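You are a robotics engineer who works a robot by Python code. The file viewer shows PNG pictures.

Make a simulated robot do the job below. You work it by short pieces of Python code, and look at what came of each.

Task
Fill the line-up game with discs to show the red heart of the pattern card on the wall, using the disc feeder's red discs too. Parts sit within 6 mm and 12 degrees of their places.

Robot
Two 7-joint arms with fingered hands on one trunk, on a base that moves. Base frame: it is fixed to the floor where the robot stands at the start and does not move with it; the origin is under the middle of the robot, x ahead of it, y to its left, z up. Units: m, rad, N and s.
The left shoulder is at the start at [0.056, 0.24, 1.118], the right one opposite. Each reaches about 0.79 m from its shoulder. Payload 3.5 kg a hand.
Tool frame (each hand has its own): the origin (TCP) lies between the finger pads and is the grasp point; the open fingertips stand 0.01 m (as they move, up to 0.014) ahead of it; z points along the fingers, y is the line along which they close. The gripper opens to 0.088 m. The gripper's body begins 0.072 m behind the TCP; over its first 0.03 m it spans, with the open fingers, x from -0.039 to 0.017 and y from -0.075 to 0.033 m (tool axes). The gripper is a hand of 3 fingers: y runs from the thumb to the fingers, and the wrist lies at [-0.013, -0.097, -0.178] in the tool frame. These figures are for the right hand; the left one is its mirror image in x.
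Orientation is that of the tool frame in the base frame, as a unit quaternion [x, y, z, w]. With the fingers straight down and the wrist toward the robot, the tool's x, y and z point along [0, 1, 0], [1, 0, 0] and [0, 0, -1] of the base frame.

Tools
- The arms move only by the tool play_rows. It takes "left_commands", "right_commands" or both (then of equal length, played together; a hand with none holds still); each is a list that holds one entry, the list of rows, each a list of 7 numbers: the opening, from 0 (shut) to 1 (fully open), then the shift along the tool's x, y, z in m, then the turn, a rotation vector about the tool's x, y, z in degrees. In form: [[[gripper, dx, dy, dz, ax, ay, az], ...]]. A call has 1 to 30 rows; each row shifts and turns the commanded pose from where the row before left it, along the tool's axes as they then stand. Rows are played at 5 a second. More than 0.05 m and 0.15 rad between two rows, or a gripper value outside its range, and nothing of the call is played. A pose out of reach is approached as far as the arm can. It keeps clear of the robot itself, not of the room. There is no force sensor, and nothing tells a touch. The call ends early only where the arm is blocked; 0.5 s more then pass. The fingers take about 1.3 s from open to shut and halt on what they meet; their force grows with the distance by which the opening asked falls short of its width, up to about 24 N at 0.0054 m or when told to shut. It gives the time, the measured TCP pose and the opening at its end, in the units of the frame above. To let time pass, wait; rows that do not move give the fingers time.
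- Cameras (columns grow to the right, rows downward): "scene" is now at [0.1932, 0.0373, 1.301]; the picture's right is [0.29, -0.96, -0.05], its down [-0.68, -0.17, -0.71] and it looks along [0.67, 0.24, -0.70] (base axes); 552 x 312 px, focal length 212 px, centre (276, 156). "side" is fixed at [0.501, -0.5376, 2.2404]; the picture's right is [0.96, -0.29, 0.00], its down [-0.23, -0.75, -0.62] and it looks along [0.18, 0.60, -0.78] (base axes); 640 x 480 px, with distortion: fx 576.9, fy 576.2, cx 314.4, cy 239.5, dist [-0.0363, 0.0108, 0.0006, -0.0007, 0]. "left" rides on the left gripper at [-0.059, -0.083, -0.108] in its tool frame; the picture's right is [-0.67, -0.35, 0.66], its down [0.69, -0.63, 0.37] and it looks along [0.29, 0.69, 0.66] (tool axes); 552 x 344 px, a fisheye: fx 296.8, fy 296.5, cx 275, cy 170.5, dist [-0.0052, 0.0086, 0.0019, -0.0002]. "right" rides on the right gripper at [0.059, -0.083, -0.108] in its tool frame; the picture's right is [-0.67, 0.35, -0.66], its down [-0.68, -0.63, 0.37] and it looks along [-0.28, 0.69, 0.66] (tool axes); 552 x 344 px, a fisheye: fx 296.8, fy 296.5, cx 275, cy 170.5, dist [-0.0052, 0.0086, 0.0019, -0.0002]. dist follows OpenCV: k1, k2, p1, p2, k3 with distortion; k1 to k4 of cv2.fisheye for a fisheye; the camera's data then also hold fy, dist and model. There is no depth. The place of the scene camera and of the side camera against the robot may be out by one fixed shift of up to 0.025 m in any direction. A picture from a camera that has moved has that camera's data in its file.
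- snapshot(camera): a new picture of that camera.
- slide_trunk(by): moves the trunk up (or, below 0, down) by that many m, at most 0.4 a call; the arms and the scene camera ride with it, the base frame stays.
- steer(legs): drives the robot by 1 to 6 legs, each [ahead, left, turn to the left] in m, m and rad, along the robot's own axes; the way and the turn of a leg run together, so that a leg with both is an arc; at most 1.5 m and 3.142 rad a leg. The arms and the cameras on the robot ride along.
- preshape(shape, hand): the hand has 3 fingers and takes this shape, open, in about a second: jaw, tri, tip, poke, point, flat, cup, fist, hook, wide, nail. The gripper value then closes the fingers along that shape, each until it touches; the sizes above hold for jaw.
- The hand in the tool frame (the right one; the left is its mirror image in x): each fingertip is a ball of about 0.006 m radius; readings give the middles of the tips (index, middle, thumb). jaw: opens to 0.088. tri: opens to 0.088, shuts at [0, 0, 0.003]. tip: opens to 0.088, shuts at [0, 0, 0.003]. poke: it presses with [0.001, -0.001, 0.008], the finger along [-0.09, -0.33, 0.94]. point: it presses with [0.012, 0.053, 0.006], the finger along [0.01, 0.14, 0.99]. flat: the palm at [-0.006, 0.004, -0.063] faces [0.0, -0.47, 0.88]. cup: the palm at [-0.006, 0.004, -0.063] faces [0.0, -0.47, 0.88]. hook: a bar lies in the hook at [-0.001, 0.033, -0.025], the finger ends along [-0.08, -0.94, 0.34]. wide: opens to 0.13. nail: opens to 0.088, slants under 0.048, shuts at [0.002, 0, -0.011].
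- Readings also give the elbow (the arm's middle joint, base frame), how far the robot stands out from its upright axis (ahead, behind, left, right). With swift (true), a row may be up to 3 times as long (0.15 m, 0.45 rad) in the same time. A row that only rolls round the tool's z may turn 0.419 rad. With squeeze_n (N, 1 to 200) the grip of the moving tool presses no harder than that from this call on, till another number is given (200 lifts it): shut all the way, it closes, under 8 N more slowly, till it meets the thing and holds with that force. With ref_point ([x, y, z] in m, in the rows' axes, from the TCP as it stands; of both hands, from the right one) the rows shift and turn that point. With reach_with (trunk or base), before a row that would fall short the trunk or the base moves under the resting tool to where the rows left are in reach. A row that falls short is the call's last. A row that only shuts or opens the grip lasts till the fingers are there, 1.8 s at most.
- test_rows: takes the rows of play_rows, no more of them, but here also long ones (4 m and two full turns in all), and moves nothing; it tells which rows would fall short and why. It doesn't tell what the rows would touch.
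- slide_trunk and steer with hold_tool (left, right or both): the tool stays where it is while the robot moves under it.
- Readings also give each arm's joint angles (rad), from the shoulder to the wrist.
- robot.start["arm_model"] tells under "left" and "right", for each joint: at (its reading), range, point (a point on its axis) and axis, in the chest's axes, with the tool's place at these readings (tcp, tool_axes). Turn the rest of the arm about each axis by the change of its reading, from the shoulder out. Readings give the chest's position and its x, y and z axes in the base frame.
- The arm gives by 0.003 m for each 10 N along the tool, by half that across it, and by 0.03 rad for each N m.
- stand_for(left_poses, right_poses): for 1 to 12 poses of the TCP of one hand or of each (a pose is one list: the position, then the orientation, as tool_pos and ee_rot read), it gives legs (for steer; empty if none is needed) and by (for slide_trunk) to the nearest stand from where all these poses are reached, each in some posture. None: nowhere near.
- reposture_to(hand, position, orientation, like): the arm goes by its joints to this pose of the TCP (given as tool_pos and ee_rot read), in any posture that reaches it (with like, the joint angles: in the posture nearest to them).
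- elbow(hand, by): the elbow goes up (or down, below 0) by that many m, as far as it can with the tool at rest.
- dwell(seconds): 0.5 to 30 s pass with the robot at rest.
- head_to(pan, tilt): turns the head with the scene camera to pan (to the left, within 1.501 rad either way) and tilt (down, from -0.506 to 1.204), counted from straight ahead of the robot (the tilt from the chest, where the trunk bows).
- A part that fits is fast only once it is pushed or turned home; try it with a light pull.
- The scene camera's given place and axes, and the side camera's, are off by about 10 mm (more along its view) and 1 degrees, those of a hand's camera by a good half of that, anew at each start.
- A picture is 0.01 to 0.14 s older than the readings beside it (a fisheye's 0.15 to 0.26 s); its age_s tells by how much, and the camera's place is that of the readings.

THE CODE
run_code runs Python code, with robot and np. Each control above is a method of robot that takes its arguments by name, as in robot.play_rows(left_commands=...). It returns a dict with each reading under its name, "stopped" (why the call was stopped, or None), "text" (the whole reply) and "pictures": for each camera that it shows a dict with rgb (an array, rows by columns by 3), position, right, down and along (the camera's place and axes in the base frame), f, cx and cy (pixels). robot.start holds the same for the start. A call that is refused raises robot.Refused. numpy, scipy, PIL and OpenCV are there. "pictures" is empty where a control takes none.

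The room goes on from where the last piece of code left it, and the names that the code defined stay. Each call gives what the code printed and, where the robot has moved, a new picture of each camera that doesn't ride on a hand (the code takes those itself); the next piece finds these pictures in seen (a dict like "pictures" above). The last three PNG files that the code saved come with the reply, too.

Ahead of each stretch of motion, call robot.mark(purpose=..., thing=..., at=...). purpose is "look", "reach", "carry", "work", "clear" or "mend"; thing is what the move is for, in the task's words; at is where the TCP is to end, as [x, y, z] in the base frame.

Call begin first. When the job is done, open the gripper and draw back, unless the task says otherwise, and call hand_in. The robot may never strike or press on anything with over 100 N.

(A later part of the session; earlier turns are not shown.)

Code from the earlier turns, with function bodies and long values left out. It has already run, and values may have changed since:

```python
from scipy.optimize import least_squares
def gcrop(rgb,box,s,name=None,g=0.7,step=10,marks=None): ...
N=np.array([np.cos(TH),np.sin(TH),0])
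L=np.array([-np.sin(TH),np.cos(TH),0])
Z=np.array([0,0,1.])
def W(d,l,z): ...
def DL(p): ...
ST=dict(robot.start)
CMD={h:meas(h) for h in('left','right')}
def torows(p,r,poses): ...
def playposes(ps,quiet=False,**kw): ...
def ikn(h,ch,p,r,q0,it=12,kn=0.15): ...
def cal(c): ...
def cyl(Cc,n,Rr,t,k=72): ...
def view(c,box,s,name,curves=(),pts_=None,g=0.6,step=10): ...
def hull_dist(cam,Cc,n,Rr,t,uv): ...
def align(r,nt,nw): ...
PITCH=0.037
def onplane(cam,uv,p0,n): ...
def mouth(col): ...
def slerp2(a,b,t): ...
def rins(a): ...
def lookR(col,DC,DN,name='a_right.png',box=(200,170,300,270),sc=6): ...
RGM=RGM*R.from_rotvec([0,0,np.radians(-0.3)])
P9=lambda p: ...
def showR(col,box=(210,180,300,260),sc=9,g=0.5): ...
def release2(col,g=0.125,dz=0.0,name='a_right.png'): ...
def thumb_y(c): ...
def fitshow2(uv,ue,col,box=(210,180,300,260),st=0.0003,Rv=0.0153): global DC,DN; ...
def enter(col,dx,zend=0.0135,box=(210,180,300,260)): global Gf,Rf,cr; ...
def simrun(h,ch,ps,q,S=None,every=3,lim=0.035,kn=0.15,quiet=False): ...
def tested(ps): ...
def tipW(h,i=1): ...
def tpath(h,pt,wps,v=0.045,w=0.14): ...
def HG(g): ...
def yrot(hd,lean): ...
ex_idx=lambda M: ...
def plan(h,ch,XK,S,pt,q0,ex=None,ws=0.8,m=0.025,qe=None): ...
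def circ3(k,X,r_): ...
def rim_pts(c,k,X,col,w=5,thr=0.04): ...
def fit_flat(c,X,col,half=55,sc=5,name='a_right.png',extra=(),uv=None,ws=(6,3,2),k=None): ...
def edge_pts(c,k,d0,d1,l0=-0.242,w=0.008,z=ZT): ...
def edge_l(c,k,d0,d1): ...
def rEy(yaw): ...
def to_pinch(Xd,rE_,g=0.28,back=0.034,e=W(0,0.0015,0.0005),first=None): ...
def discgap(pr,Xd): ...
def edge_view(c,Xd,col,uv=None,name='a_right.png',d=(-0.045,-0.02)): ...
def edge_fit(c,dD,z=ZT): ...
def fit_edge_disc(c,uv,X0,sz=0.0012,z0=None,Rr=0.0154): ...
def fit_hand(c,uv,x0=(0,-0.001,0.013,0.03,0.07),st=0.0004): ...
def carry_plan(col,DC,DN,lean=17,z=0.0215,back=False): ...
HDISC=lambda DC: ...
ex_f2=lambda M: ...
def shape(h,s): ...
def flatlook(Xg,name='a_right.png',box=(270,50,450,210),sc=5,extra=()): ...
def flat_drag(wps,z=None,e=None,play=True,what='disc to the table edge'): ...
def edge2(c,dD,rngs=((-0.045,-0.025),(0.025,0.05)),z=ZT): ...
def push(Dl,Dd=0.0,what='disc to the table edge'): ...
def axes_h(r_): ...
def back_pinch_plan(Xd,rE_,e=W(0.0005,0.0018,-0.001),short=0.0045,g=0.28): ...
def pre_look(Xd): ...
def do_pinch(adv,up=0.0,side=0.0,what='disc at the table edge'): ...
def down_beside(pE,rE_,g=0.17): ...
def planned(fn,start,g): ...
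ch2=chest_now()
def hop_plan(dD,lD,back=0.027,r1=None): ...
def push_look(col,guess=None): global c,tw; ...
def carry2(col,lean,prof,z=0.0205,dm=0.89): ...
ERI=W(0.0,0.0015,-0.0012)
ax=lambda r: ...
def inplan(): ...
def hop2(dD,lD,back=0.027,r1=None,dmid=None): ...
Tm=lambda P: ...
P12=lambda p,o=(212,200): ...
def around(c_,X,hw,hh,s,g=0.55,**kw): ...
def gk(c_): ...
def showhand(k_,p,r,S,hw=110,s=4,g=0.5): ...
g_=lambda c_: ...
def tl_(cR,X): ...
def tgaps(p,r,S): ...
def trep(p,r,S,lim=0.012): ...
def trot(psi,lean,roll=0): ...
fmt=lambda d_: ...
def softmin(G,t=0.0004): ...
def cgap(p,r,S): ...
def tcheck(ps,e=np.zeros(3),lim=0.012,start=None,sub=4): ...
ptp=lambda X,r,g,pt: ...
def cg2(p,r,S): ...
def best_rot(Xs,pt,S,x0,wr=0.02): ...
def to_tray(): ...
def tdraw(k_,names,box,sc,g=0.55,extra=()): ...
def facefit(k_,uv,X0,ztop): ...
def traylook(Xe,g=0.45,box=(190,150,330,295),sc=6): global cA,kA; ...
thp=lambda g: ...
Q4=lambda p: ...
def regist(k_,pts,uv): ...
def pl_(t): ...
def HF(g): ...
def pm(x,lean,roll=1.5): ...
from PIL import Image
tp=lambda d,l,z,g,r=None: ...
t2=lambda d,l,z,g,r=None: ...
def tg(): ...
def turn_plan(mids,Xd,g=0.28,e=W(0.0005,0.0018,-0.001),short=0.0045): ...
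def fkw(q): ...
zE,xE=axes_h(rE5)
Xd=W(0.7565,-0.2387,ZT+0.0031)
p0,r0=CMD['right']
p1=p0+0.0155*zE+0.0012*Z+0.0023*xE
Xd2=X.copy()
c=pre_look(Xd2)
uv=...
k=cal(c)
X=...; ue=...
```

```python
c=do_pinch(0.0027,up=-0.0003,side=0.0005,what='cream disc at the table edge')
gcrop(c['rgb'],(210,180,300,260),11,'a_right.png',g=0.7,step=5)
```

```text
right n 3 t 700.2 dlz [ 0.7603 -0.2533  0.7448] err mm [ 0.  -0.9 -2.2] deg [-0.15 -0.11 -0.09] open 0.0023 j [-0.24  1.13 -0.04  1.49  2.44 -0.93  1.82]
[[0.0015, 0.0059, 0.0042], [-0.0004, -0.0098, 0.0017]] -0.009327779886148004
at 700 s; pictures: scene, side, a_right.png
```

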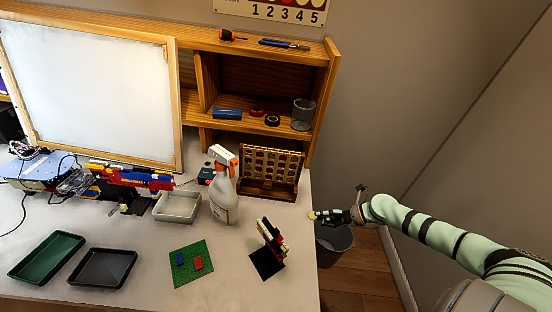

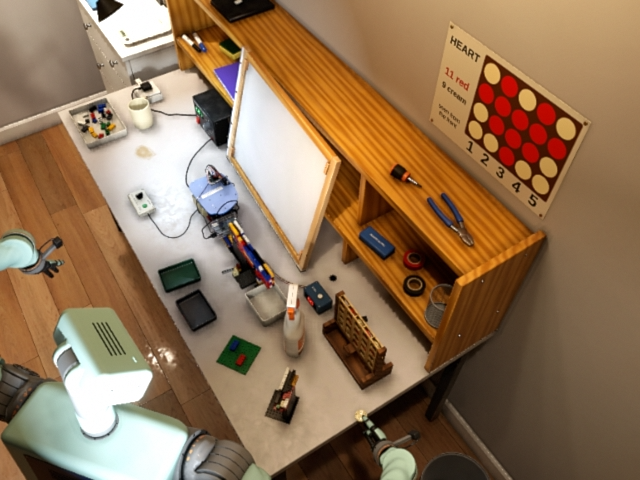

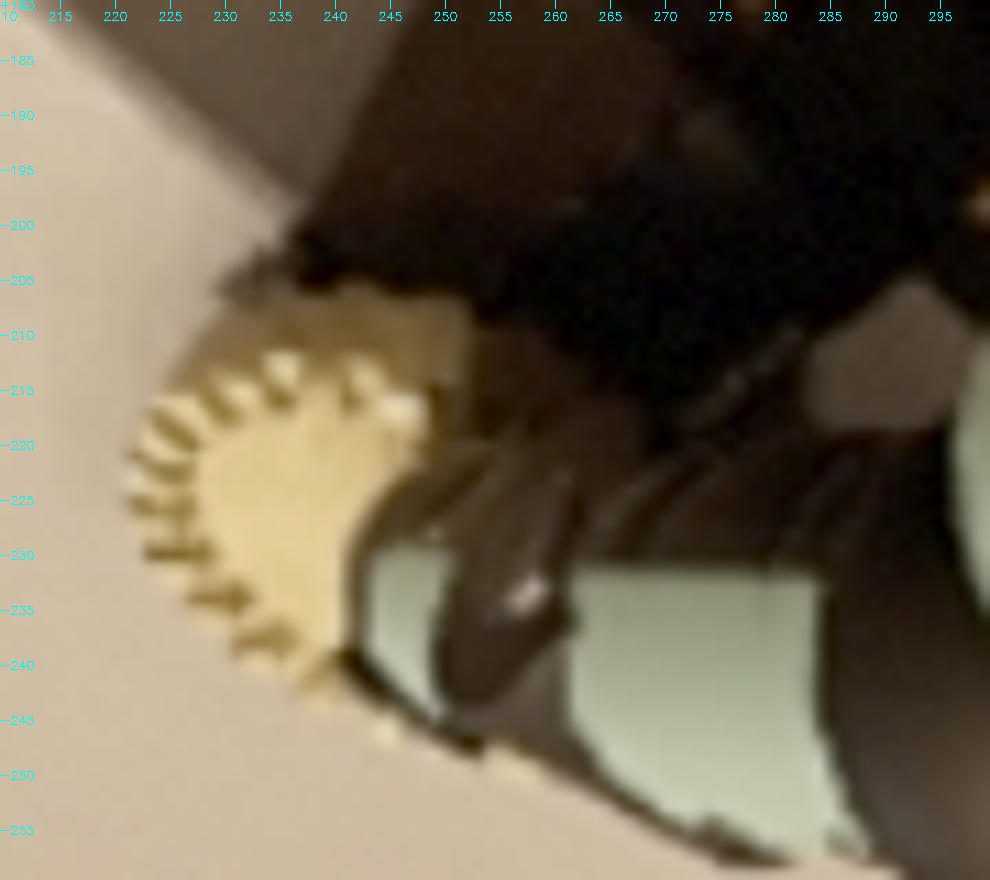

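```python
uv=np.array([(220.7,224),(222.5,230),(226,235),(231.5,240),(238.5,244),(244.5,247.2),(257,250.8),(222.5,217.5),(227,210.5),(233,206.8),(241,205.3),(250,206.3),(258,209)])
DC,DN=fit_hand(c,uv,x0=(-0.001,-0.002,0.013,0.03,0.07))
q1=np.array(ST['right_joint angles'])
for lean in(8,14,20):
    rI=align(rins(lean),DN,RGM.apply([1,0,0])); pI=mouth(1)+0.0125*Z-rI.apply(DC); print('lean',lean)
    for seed in([0.934,1.265,-0.623,1.847,1.236,-1.686,2.058],[0.4,1.8,-0.4,1.8,1.2,-1.3,2.1],[-0.476,2.217,0.22,1.927,1.061,-0.651,2.262]):
        q,e_,J=ikn('right',ch2,pI,rI,seed,it=25,kn=0); print('  ',q.round(2),round(e_,4),J[3].round(2))
    pc=carry_plan(1,DC,DN,lean=lean); t=robot.test_rows(right_commands=[torows(*CMD['right'],pc)]); print(len(pc),t['text'][:600])
```

```text
[-1.8 -2.1 12.4] [0.065 0.998 0.016] [ 0.1 -0.   0.1  0.1 -0.4 -0.   0.2  0.5 -0.2 -0.5 -0.   0.2  0.1 -0. ] normal [ 0.06 -0.05 -1.  ]
lean 8
   [ 1.11  1.08 -0.72  1.63  1.34 -1.88  2.05] 0.0 [ 0.68 -0.31  1.07]
   [ 1.06  1.02 -0.62  1.62  1.31 -1.94  2.03] 0.0 [ 0.67 -0.31  1.06]
   [-1.13  2.55  1.07  1.45  1.61 -1.1   2.03] 0.0596 [ 0.64 -0.31  1.24]
21 every row is in reach
right fingertips at the last pose, as now bent (base frame): [[0.835, 0.217, 0.954], [0.829, 0.2, 1.0], [0.821, 0.213, 0.955]]
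lean 14
   [ 1.05  1.12 -0.67  1.67  1.3  -1.76  2.05] 0.0 [ 0.67 -0.33  1.07]
   [ 1.    1.06 -0.57  1.67  1.28 -1.82  2.02] 0.0 [ 0.67 -0.32  1.05]
   [-1.1   2.55  0.98  1.5   1.55 -0.95  2.08] 0.0387 [ 0.64 -0.31  1.24]
20 every row is in reach
right fingertips at the last pose, as now bent (base frame): [[0.835, 0.216, 0.954], [0.831, 0.195, 0.998], [0.821, 0.212, 0.956]]
lean 20
   [ 0.98  1.15 -0.63  1.72  1.26 -1.63  2.04] 0.0 [ 0.67 -0.35  1.06]
   [ 0.93  1.1  -0.53  1.71  1.24 -1.69  2.02] 0.0 [ 0.67 -0.34  1.05]
   [-1.05  2.55  0.88  1.55  1.46 -0.79  2.16] 0.0227 [ 0.64 -0.31  1.25]
20 every row is in reach
right fingertips at the last pose, as now bent (base frame): [[0.836, 0.215, 0.954], [0.832, 0.189, 0.996], [0.821, 0.211, 0.955]]
at 700 s; pictures: scene, side, a_right.png
```

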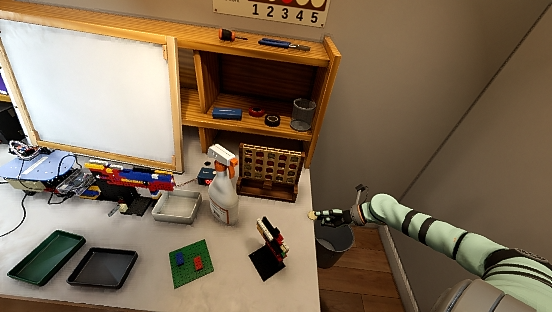

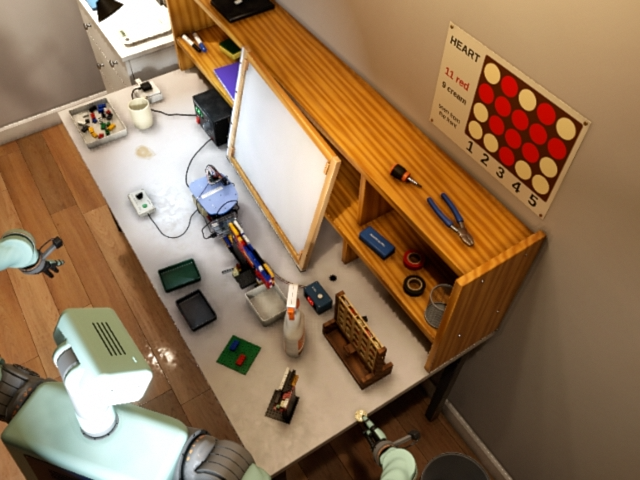

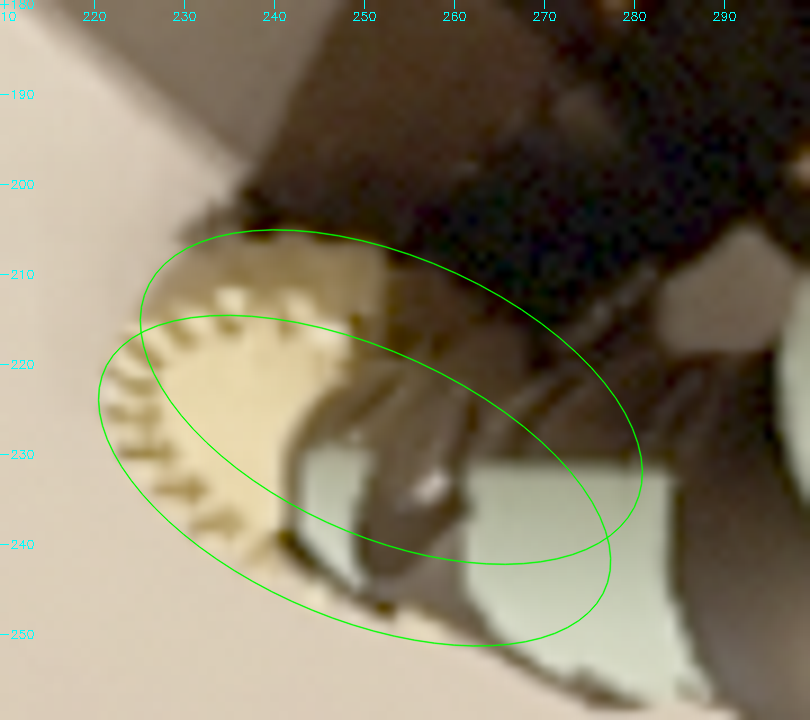

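```python
def carry3(lean,prof,ds,z=0.0205,col=1,dl=0.002):
    rI=align(rins(lean),DN,RGM.apply([1,0,0])); p0,r0=CMD['right']; C0=p0+r0.apply(DC); m=mouth(col)+dl*L+0.002*N; d0=DL(C0)[0]; l=DL(m)[1]; S_=lambda t:slerp2(r0,rI,t)
    w=[(C0+0.012*Z-0.0025*L,r0,0.0,0.008),(W(ds[0],-0.236,0.81),S_(prof[0]),0.0),(W(ds[1],-0.228,0.905),S_(prof[1]),0.0),(W(ds[2],-0.19,0.972),S_(prof[2]),0.0),(W(ds[3],l-0.055,0.975),S_(prof[3]),0.0),(m+(z+0.012)*Z-ERI,rI,0.0,0.03),(m+z*Z-ERI,rI,0.0,0.012)]
    pr=tpath('right',DC,w); return pr+pr[-1:]*3
for ds in([0.79,0.84,0.862,0.86],[0.80,0.87,0.885,0.865]):
  for prof in([0.06,0.25,0.5,0.9],[0.05,0.15,0.35,0.85],[0.12,0.4,0.65,0.92]):
    pc=carry3(15,prof,ds); print(ds,prof,len(pc),end=' '); Q=np.array(simrun('right',ch2,pc,q1,HDISC(DC),quiet=True,kn=0.04)); print('   q2',Q[::2,1].round(2),'end',Q[-1].round(2),'max step',np.abs(np.diff(Q,axis=0)).max().round(2))
```

```text
[0.79, 0.84, 0.862, 0.86] [0.06, 0.25, 0.5, 0.9] 21 least room {'grid': (0, 0, 18)}
   q2 [1.13 1.26 1.46 1.59 1.65 1.59 1.46 1.31 1.14 1.13 1.13] end [ 1.06  1.13 -0.67  1.67  1.32 -1.74  2.04] max step 0.15
[0.79, 0.84, 0.862, 0.86] [0.05, 0.15, 0.35, 0.85] 22 least room {'grid': (0, 0, 19)}
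   q2 [1.13 1.25 1.42 1.56 1.61 1.57 1.48 1.37 1.2  1.14 1.14] end [ 1.07  1.14 -0.68  1.67  1.32 -1.74  2.04] max step 0.15
[0.79, 0.84, 0.862, 0.86] [0.12, 0.4, 0.65, 0.92] 21 least room {'grid': (0, 0, 17)}
   q2 [1.13 1.27 1.42 1.55 1.66 1.68 1.52 1.3  1.13 1.13 1.13] end [ 1.06  1.13 -0.67  1.67  1.32 -1.75  2.04] max step 0.19
[0.8, 0.87, 0.885, 0.865] [0.06, 0.25, 0.5, 0.9] 21 least room {'footR': (34, 0, 2), 'grid': (0, 0, 17)}
   q2 [1.13 1.25 1.41 1.52 1.56 1.52 1.43 1.3  1.13 1.13 1.13] end [ 1.06  1.13 -0.66  1.67  1.32 -1.75  2.04] max step 0.12
[0.8, 0.87, 0.885, 0.865] [0.05, 0.15, 0.35, 0.85] 22 least room {'footR': (34, 0, 2), 'grid': (0, 0, 21)}
   q2 [1.13 1.24 1.38 1.49 1.53 1.5  1.44 1.35 1.2  1.13 1.13] end [ 1.06  1.13 -0.67  1.67  1.32 -1.74  2.04] max step 0.13
[0.8, 0.87, 0.885, 0.865] [0.12, 0.4, 0.65, 0.92] 21 least room {'grid': (0, 0, 17)}
   q2 [1.13 1.26 1.4  1.49 1.57 1.58 1.47 1.29 1.13 1.12 1.13] end [ 1.05  1.13 -0.66  1.67  1.32 -1.75  2.04] max step 0.14
at 700 s; pictures: none, as the robot has not moved
```

```python
pc=carry3(15,[0.06,0.25,0.5,0.9],[0.80,0.87,0.885,0.865],z=0.021)
if tested({'right':pc}):
    robot.mark(purpose='carry',thing='cream disc to column 1',at=[float(x) for x in pc[-1][0]])
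    playposes({'right':pc})
    cr,Gf,Rf,p=lookR(1,DC,DN,name=None); showR(1); print(cr['tips'][[0,2]].tolist(),thumb_y(cr))
    gcrop(cr['rgb'],(100,40,400,344),4,'b.png',g=0.55,step=0)
```

```text
right n 21 t 704.7 dlz [ 0.8582 -0.0082  0.9556] err mm [-1.9  2.  -2.6] deg [0.21 0.21 0.1 ] open 0.0023 j [ 1.06  1.15 -0.67  1.69  1.34 -1.74  2.05]
game fit: off mm [ 0.2  5.6 -1.4] rot deg [ 0.04  0.01 -1.28] n 277 rms 0.36
disc vs mouth mm [-2.1 -3.1 21. ] yaw,tilt deg [ 1.2 -0.2]
tips in game [[6.0, -2.5, 29.7], [-8.0, -2.8, 31.7]]
[[0.0015, 0.0059, 0.0042], [0.0011, -0.0081, 0.0022]] -0.00868917394224312
at 705 s; pictures: scene, side, a_right.png, b.png
```

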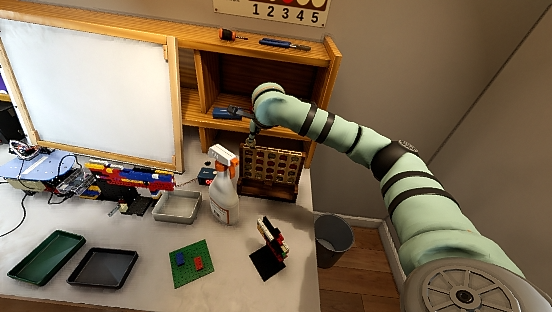

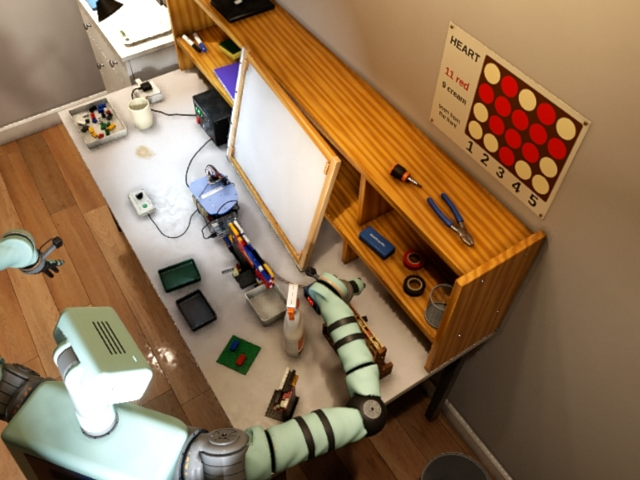

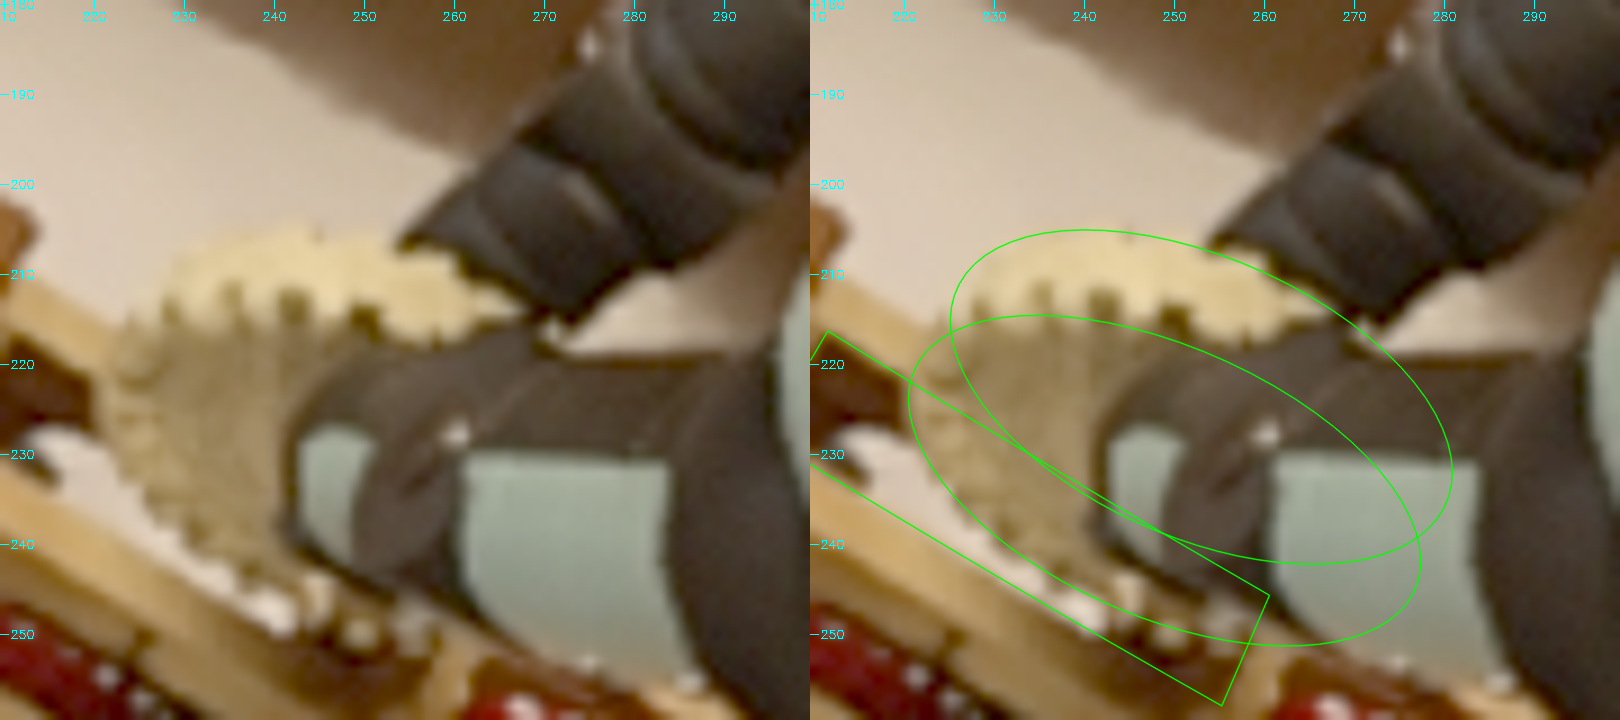

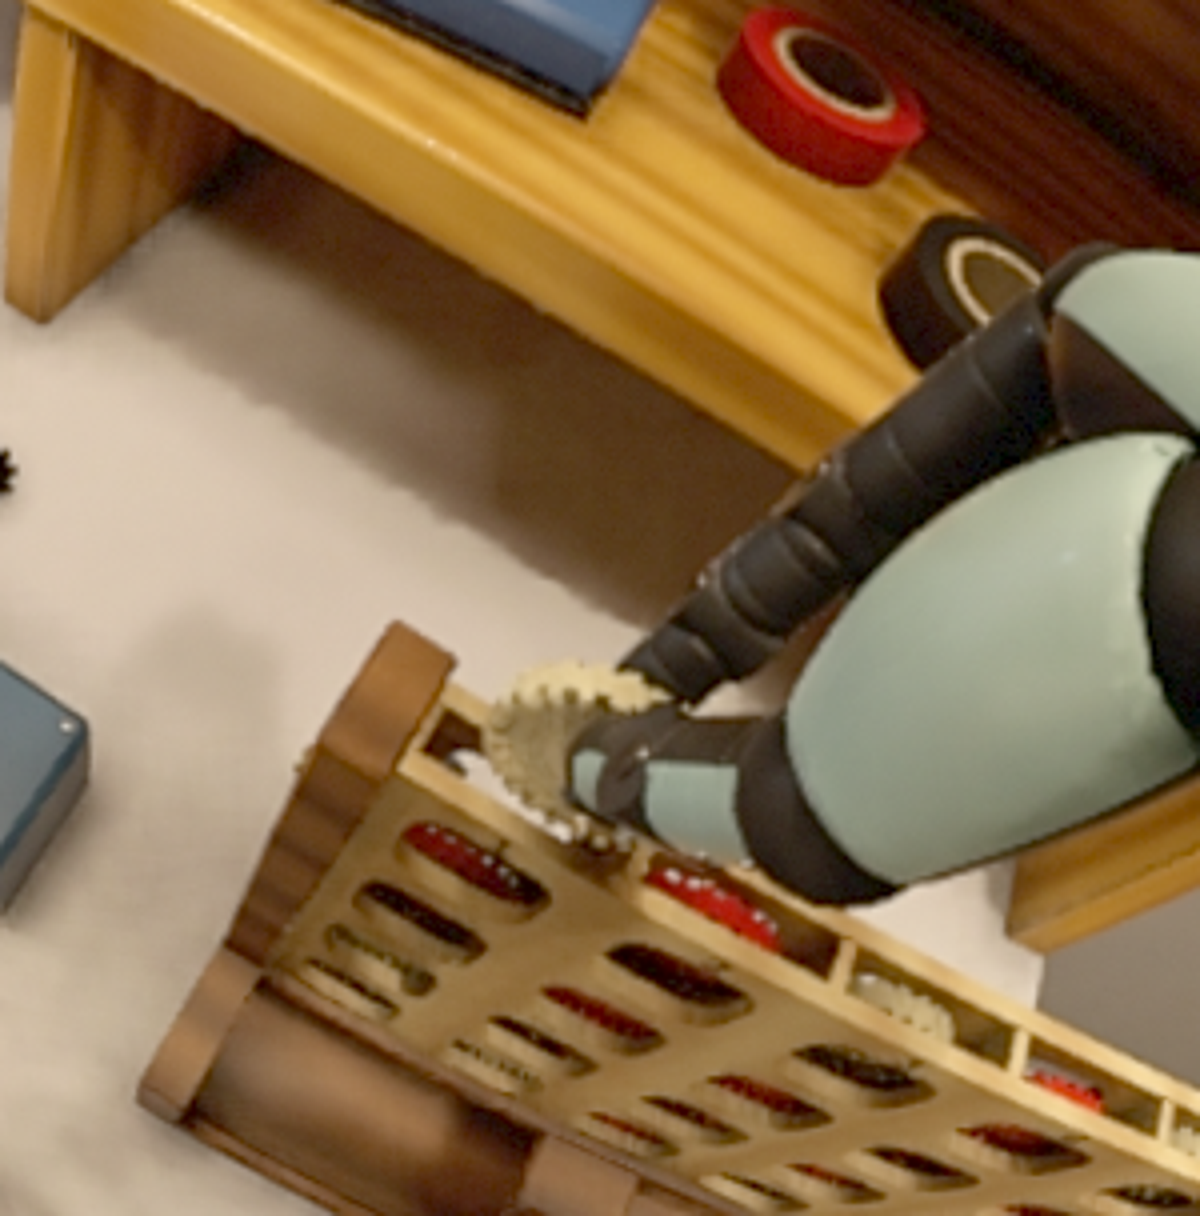

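```python
uv=P9([(93,392),(110,452),(147,515),(192,560),(255,598),(310,622),(362,643),(415,648),(118,325),(165,265),(215,238),(280,224),(335,229),(425,250),(480,279)])
ue=P9([(150,322),(205,308),(265,305),(330,315),(400,338)])
fitshow2(uv,ue,1)
gcrop(cr['rgb'],(190,195,280,270),12,'b.png',g=0.8,step=5,marks=np.vstack([uv,ue]))
```

```text
thumb y -8.7 mid -1.4
0.0156 [-1.9 -2.  13.1] [0.036 0.997 0.065] 2.7 [ 0.2 -0.5 -0.   0.3 -0.  -0.2  0.3 -0.3  0.5 -0.3 -0.5  0.  -0.1  0.3 -0.1  0.   0.1  0.1  0.1  0.2  0.1]
disc vs mouth mm [-1.9 -3.  20.3] yaw,tilt deg [ 0.4 -3.4]
lowest points [array([ 0.3, -3. ,  4.6]), array([-5.9, -3. ,  4.9])]
0.0153 [-1.5 -2.1 13. ] [0.029 0.997 0.077] 2.5 [ 0.3 -0.5 -0.1  0.2 -0.1 -0.2  0.3 -0.2  0.6 -0.2 -0.4 -0.  -0.1  0.3 -0.   0.   0.1  0.   0.1  0.2  0. ]
disc vs mouth mm [-2.  -2.8 20.5] yaw,tilt deg [ 0.1 -4.1]
lowest points [array([-0.1, -2.7,  4.7]), array([-6.3, -2.7,  5.2])]
tips in game [[6.0, -2.5, 29.7], [-8.0, -2.8, 31.7]]
at 705 s; pictures: a_right.png, b.png
```

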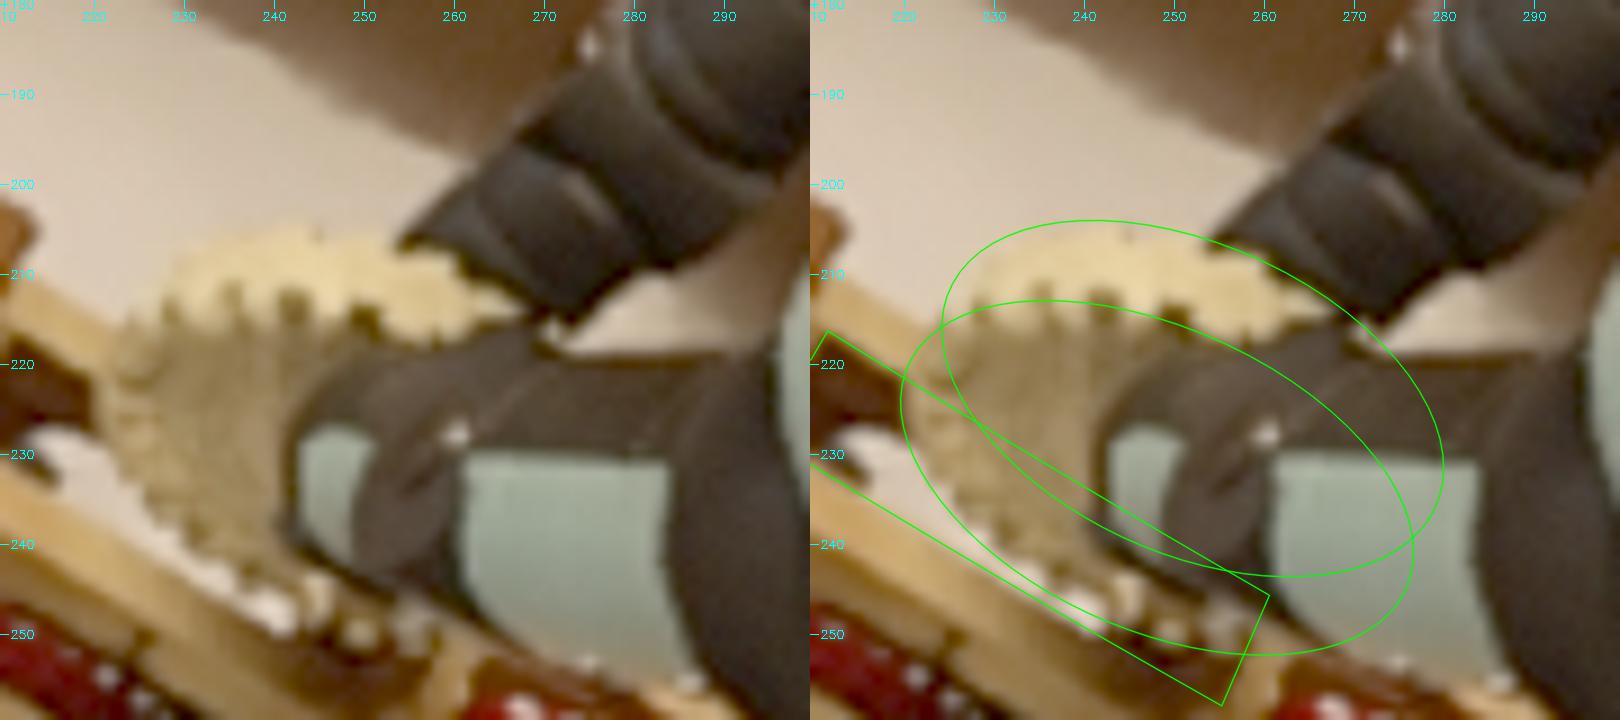

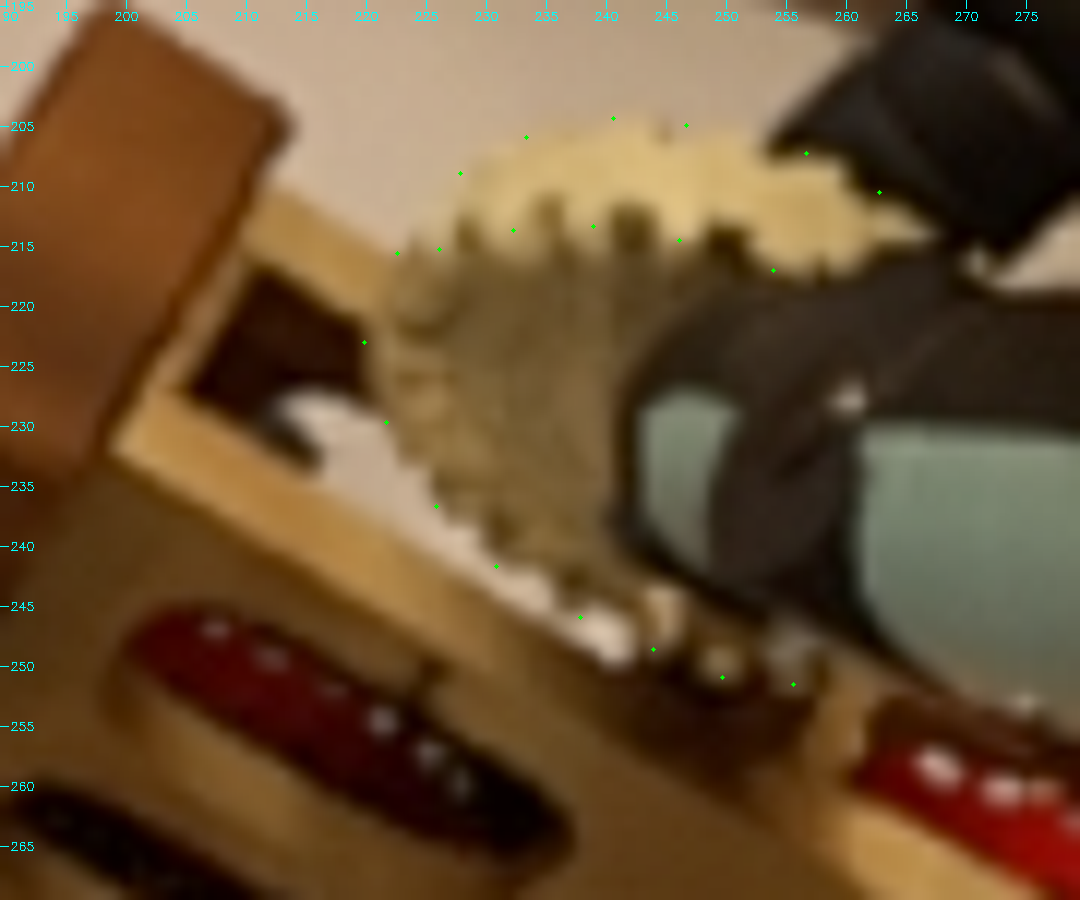

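```python
p0,r0=CMD['right']; r1=slerp2(r0,align(r0,DN,Rf.apply([1,0,0])),0.85); C0=p0+r0.apply(DC); C1=C0+0.0031*N+0.0026*L
print(np.degrees((r1*r0.inv()).magnitude()))
ps=[(C1-a*Z-r1.apply(DC),r1,0.0) for a in(0.001,0.0036,0.0036,0.0036,0.0036)]
robot.mark(purpose='carry',thing='cream disc into column 1',at=[float(x) for x in ps[-1][0]])
playposes({'right':ps}); cr,Gf,Rf,p=lookR(1,DC,DN,name=None); showR(1); print(cr['tips'][[0,2]].tolist(),thumb_y(cr))
def lowest(col): print('lowest points',[(c_[c_[:,2].argmin()]*1000).round(1) for c_ in [Rf.inv().apply(cr['tp']+cr['tr'].apply(c_)-Gf)-[0,(3-col)*PITCH,0] for c_ in cyl(DC,DN,0.0156,0.0062)]])
lowest(1); gcrop(cr['rgb'],(190,195,280,270),12,'b.png',g=0.6,step=5)
```

```text
3.334111663607719
right n 5 t 705.7 dlz [ 0.8611 -0.0064  0.9534] err mm [-1.2  1.1 -1.3] deg [ 0.21 -0.01 -0.03] open 0.0024 j [ 1.05  1.14 -0.68  1.71  1.26 -1.73  2.07]
game fit: off mm [ 0.8  5.  -0.3] rot deg [ 0.04  0.   -1.26] n 285 rms 0.36
disc vs mouth mm [ 1.  -0.4 17.1] yaw,tilt deg [ 0.1 -0.8]
tips in game [[8.6, -0.1, 26.8], [-5.5, -0.3, 27.9]]
[[0.0015, 0.0059, 0.0042], [0.0011, -0.0081, 0.0022]] -0.008546697307944849
lowest points [array([ 3.9, -0.4,  1.5]), array([-2.3, -0.4,  1.6])]
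at 706 s; pictures: scene, side, a_right.png, b.png
```

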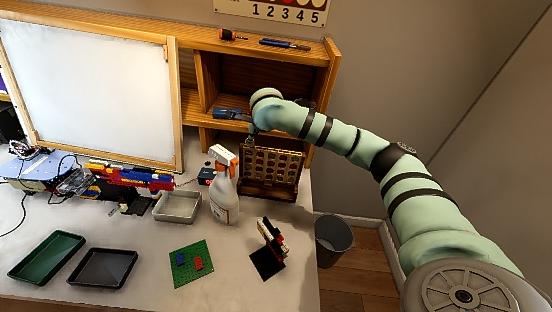

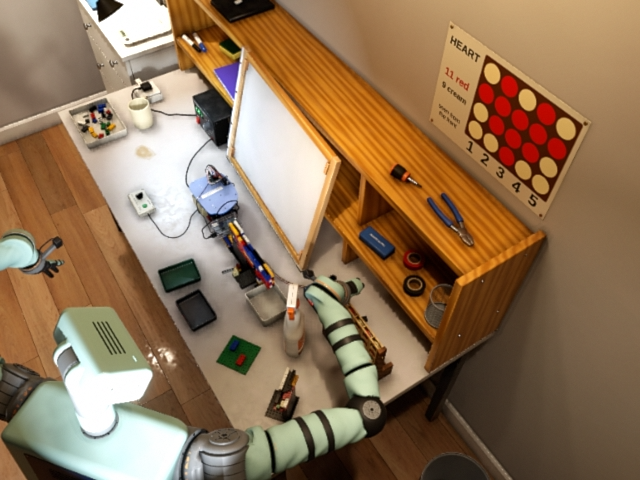

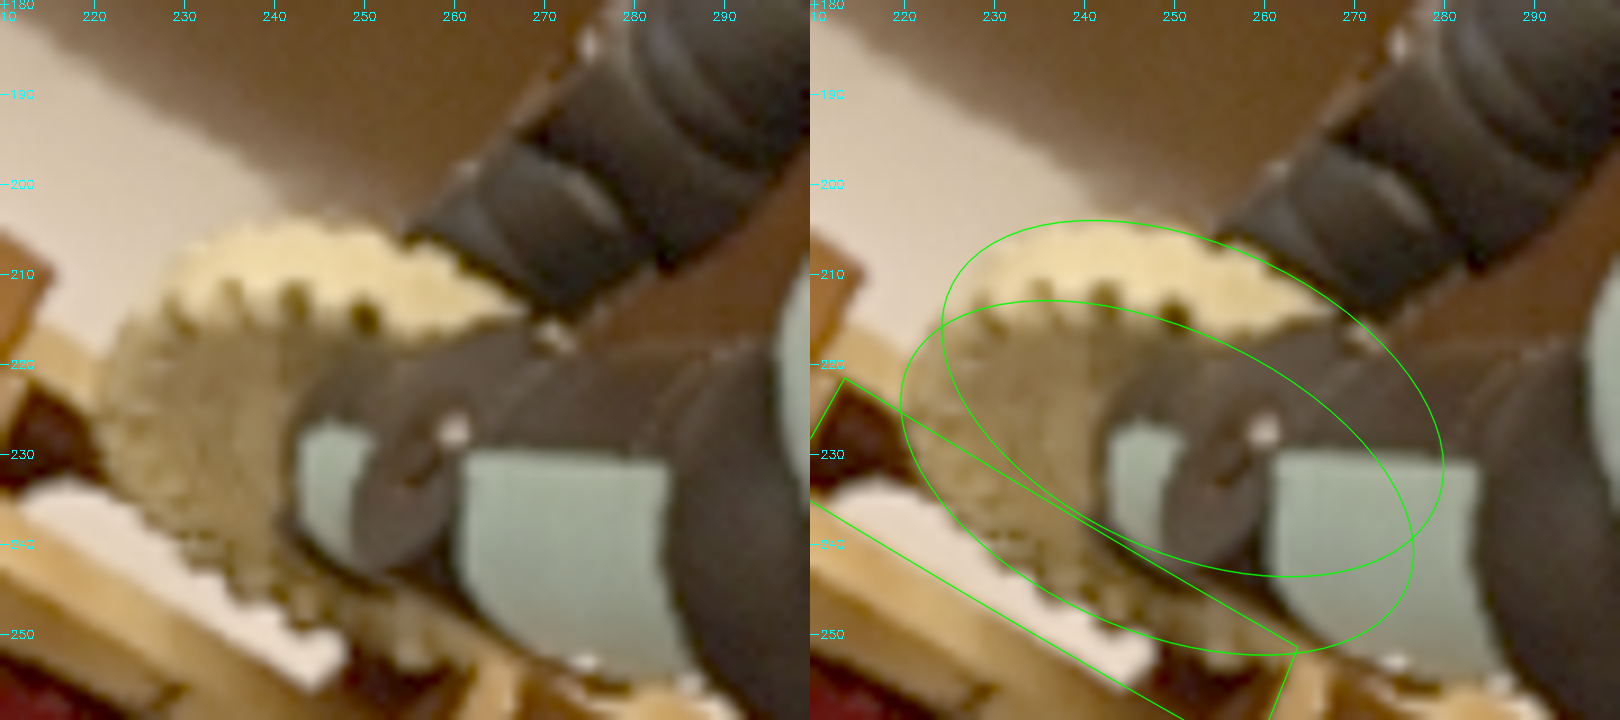

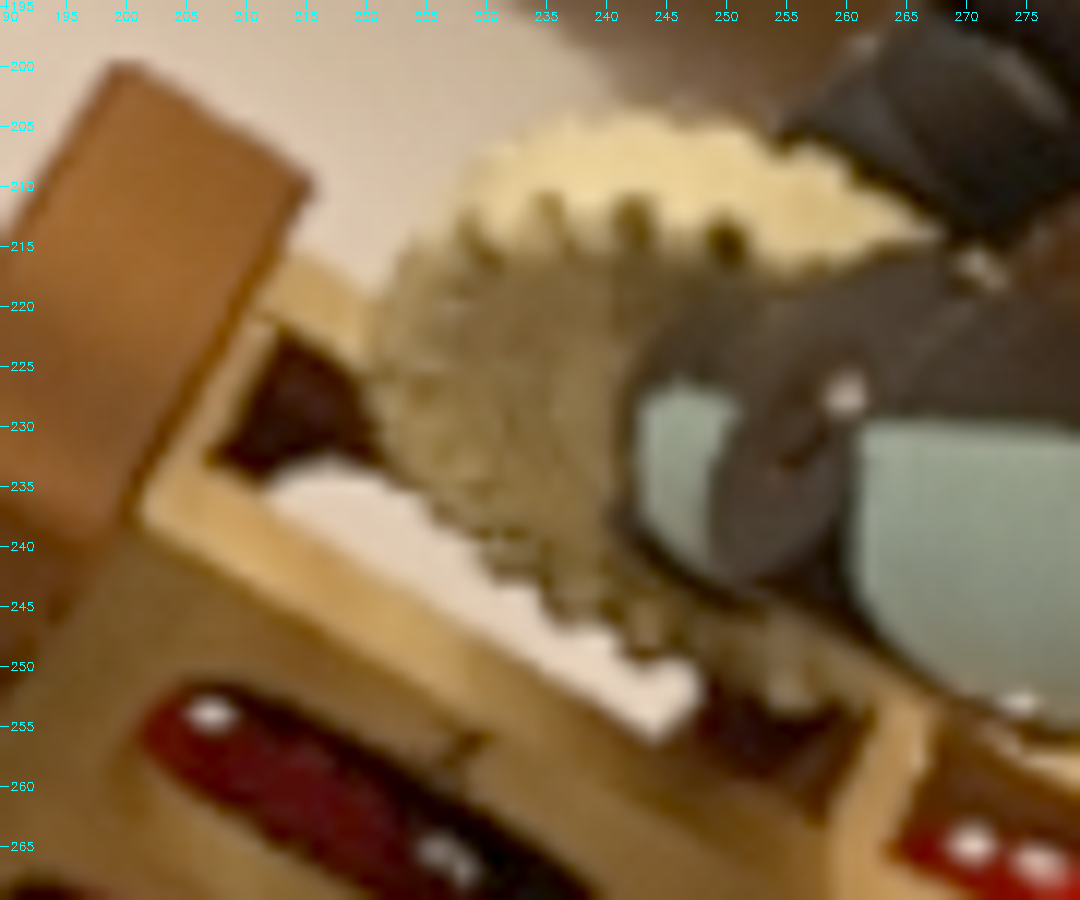

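```python
p=enter(1,0.0,zend=0.0125); lowest(1)
```

```text
disc vs mouth mm [ 1.  -0.4 17.1] yaw,tilt deg [ 0.1 -0.8]
right n 4 t 707.0 dlz [ 0.8606 -0.0064  0.9483] err mm [-1.7  0.9 -1.7] deg [ 0.27  0.24 -0.01] open 0.0024 j [ 1.04  1.14 -0.68  1.72  1.24 -1.72  2.07]
game fit: off mm [ 1.   5.3 -1.3] rot deg [ 0.11  0.   -1.35] n 265 rms 0.37
disc vs mouth mm [ 0.2 -0.6 12.9] yaw,tilt deg [ 0.2 -0.8]
[[0.0015, 0.0059, 0.0042], [0.0011, -0.0081, 0.0022]] -0.008548484848484847
lowest points [array([ 3.1, -0.5, -2.8]), array([-3.1, -0.5, -2.7])]
at 707 s; pictures: scene, side, a_right.png
```

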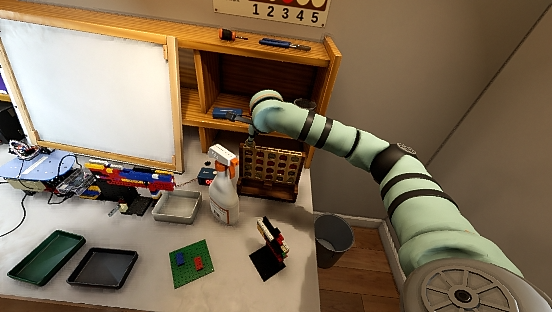

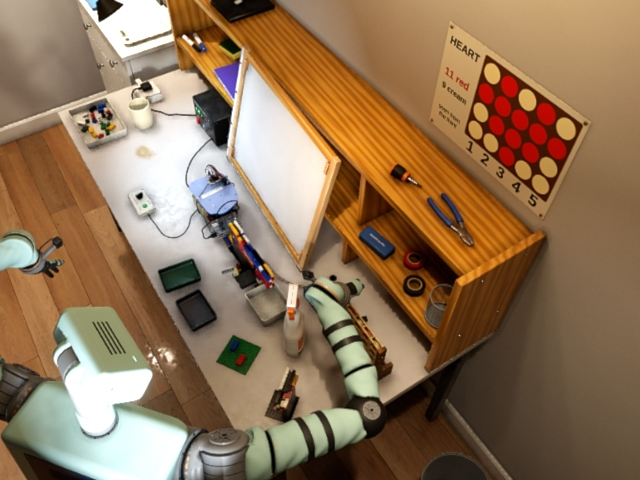

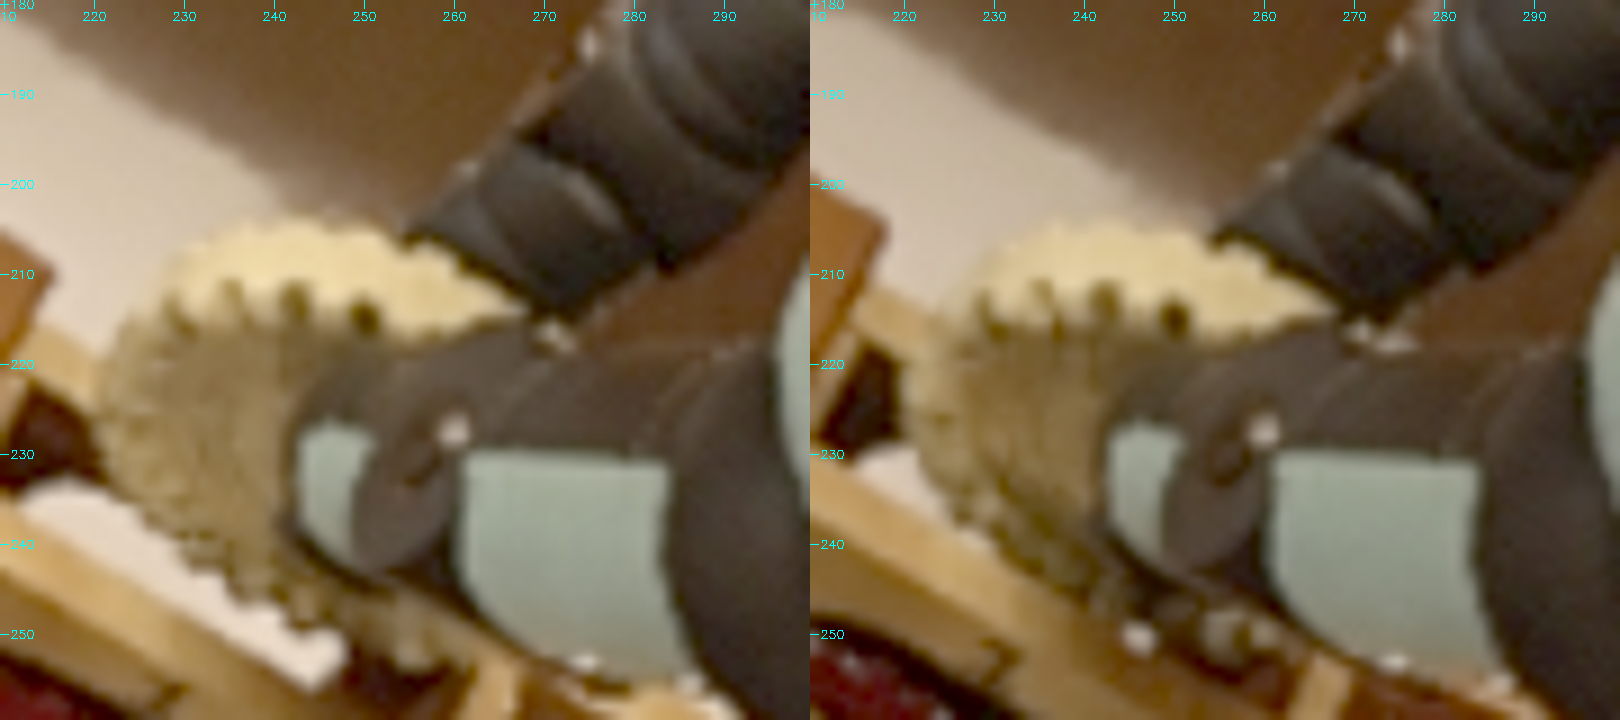

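```python
p=enter(1,0.0004,zend=0.005); lowest(1)
```

```text
disc vs mouth mm [ 0.2 -0.6 12.9] yaw,tilt deg [ 0.2 -0.8]
right n 5 t 708.6 dlz [ 0.8606 -0.0058  0.9405] err mm [-2.2  1.  -1.6] deg [ 0.28  0.08 -0.02] open 0.0024 j [ 1.03  1.13 -0.69  1.71  1.22 -1.7   2.07]
game fit: off mm [-0.1  5.5 -1.1] rot deg [ 0.13  0.   -1.21] n 240 rms 0.35
disc vs mouth mm [ 1.4 -0.2  4.9] yaw,tilt deg [ 0.  -0.9]
[[0.0015, 0.0059, 0.0042], [0.0011, -0.0081, 0.0022]] -0.009255034482758618
lowest points [array([  4.2,  -0.2, -10.8]), array([ -2. ,  -0.2, -10.7])]
at 709 s; pictures: scene, side, a_right.png
```

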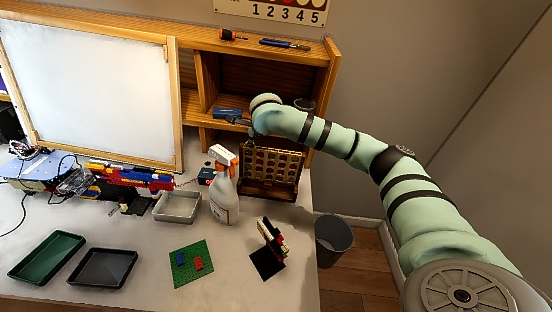

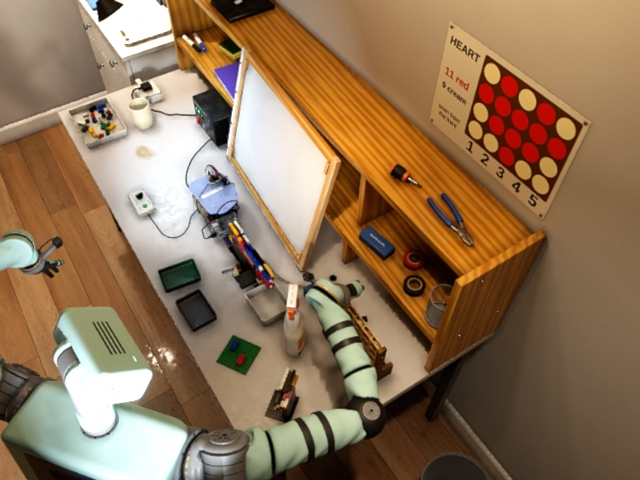

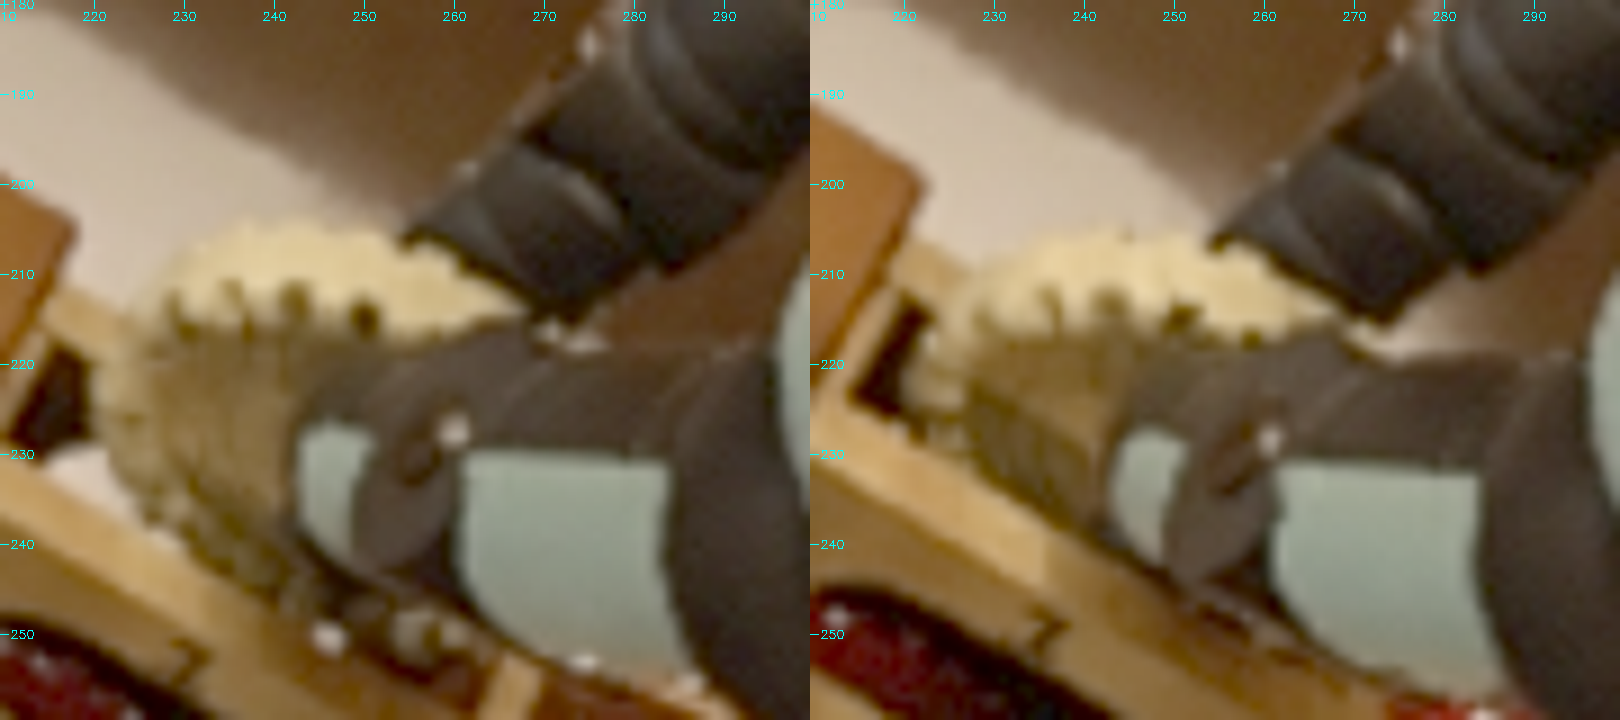

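```python
c=release2(1,g=0.2)
gcrop(c['rgb'],(130,150,430,344),4.5,'b.png',g=0.55,step=0)
```

```text
game fit: off mm [-0.2  5.6 -1. ] rot deg [ 0.1  -0.   -1.22] n 245 rms 0.38
[[0.0004, 0.0148, 0.0033], [-0.0001, -0.0148, 0.0023]]
at 711 s; pictures: scene, side, a_right.png, b.png
```

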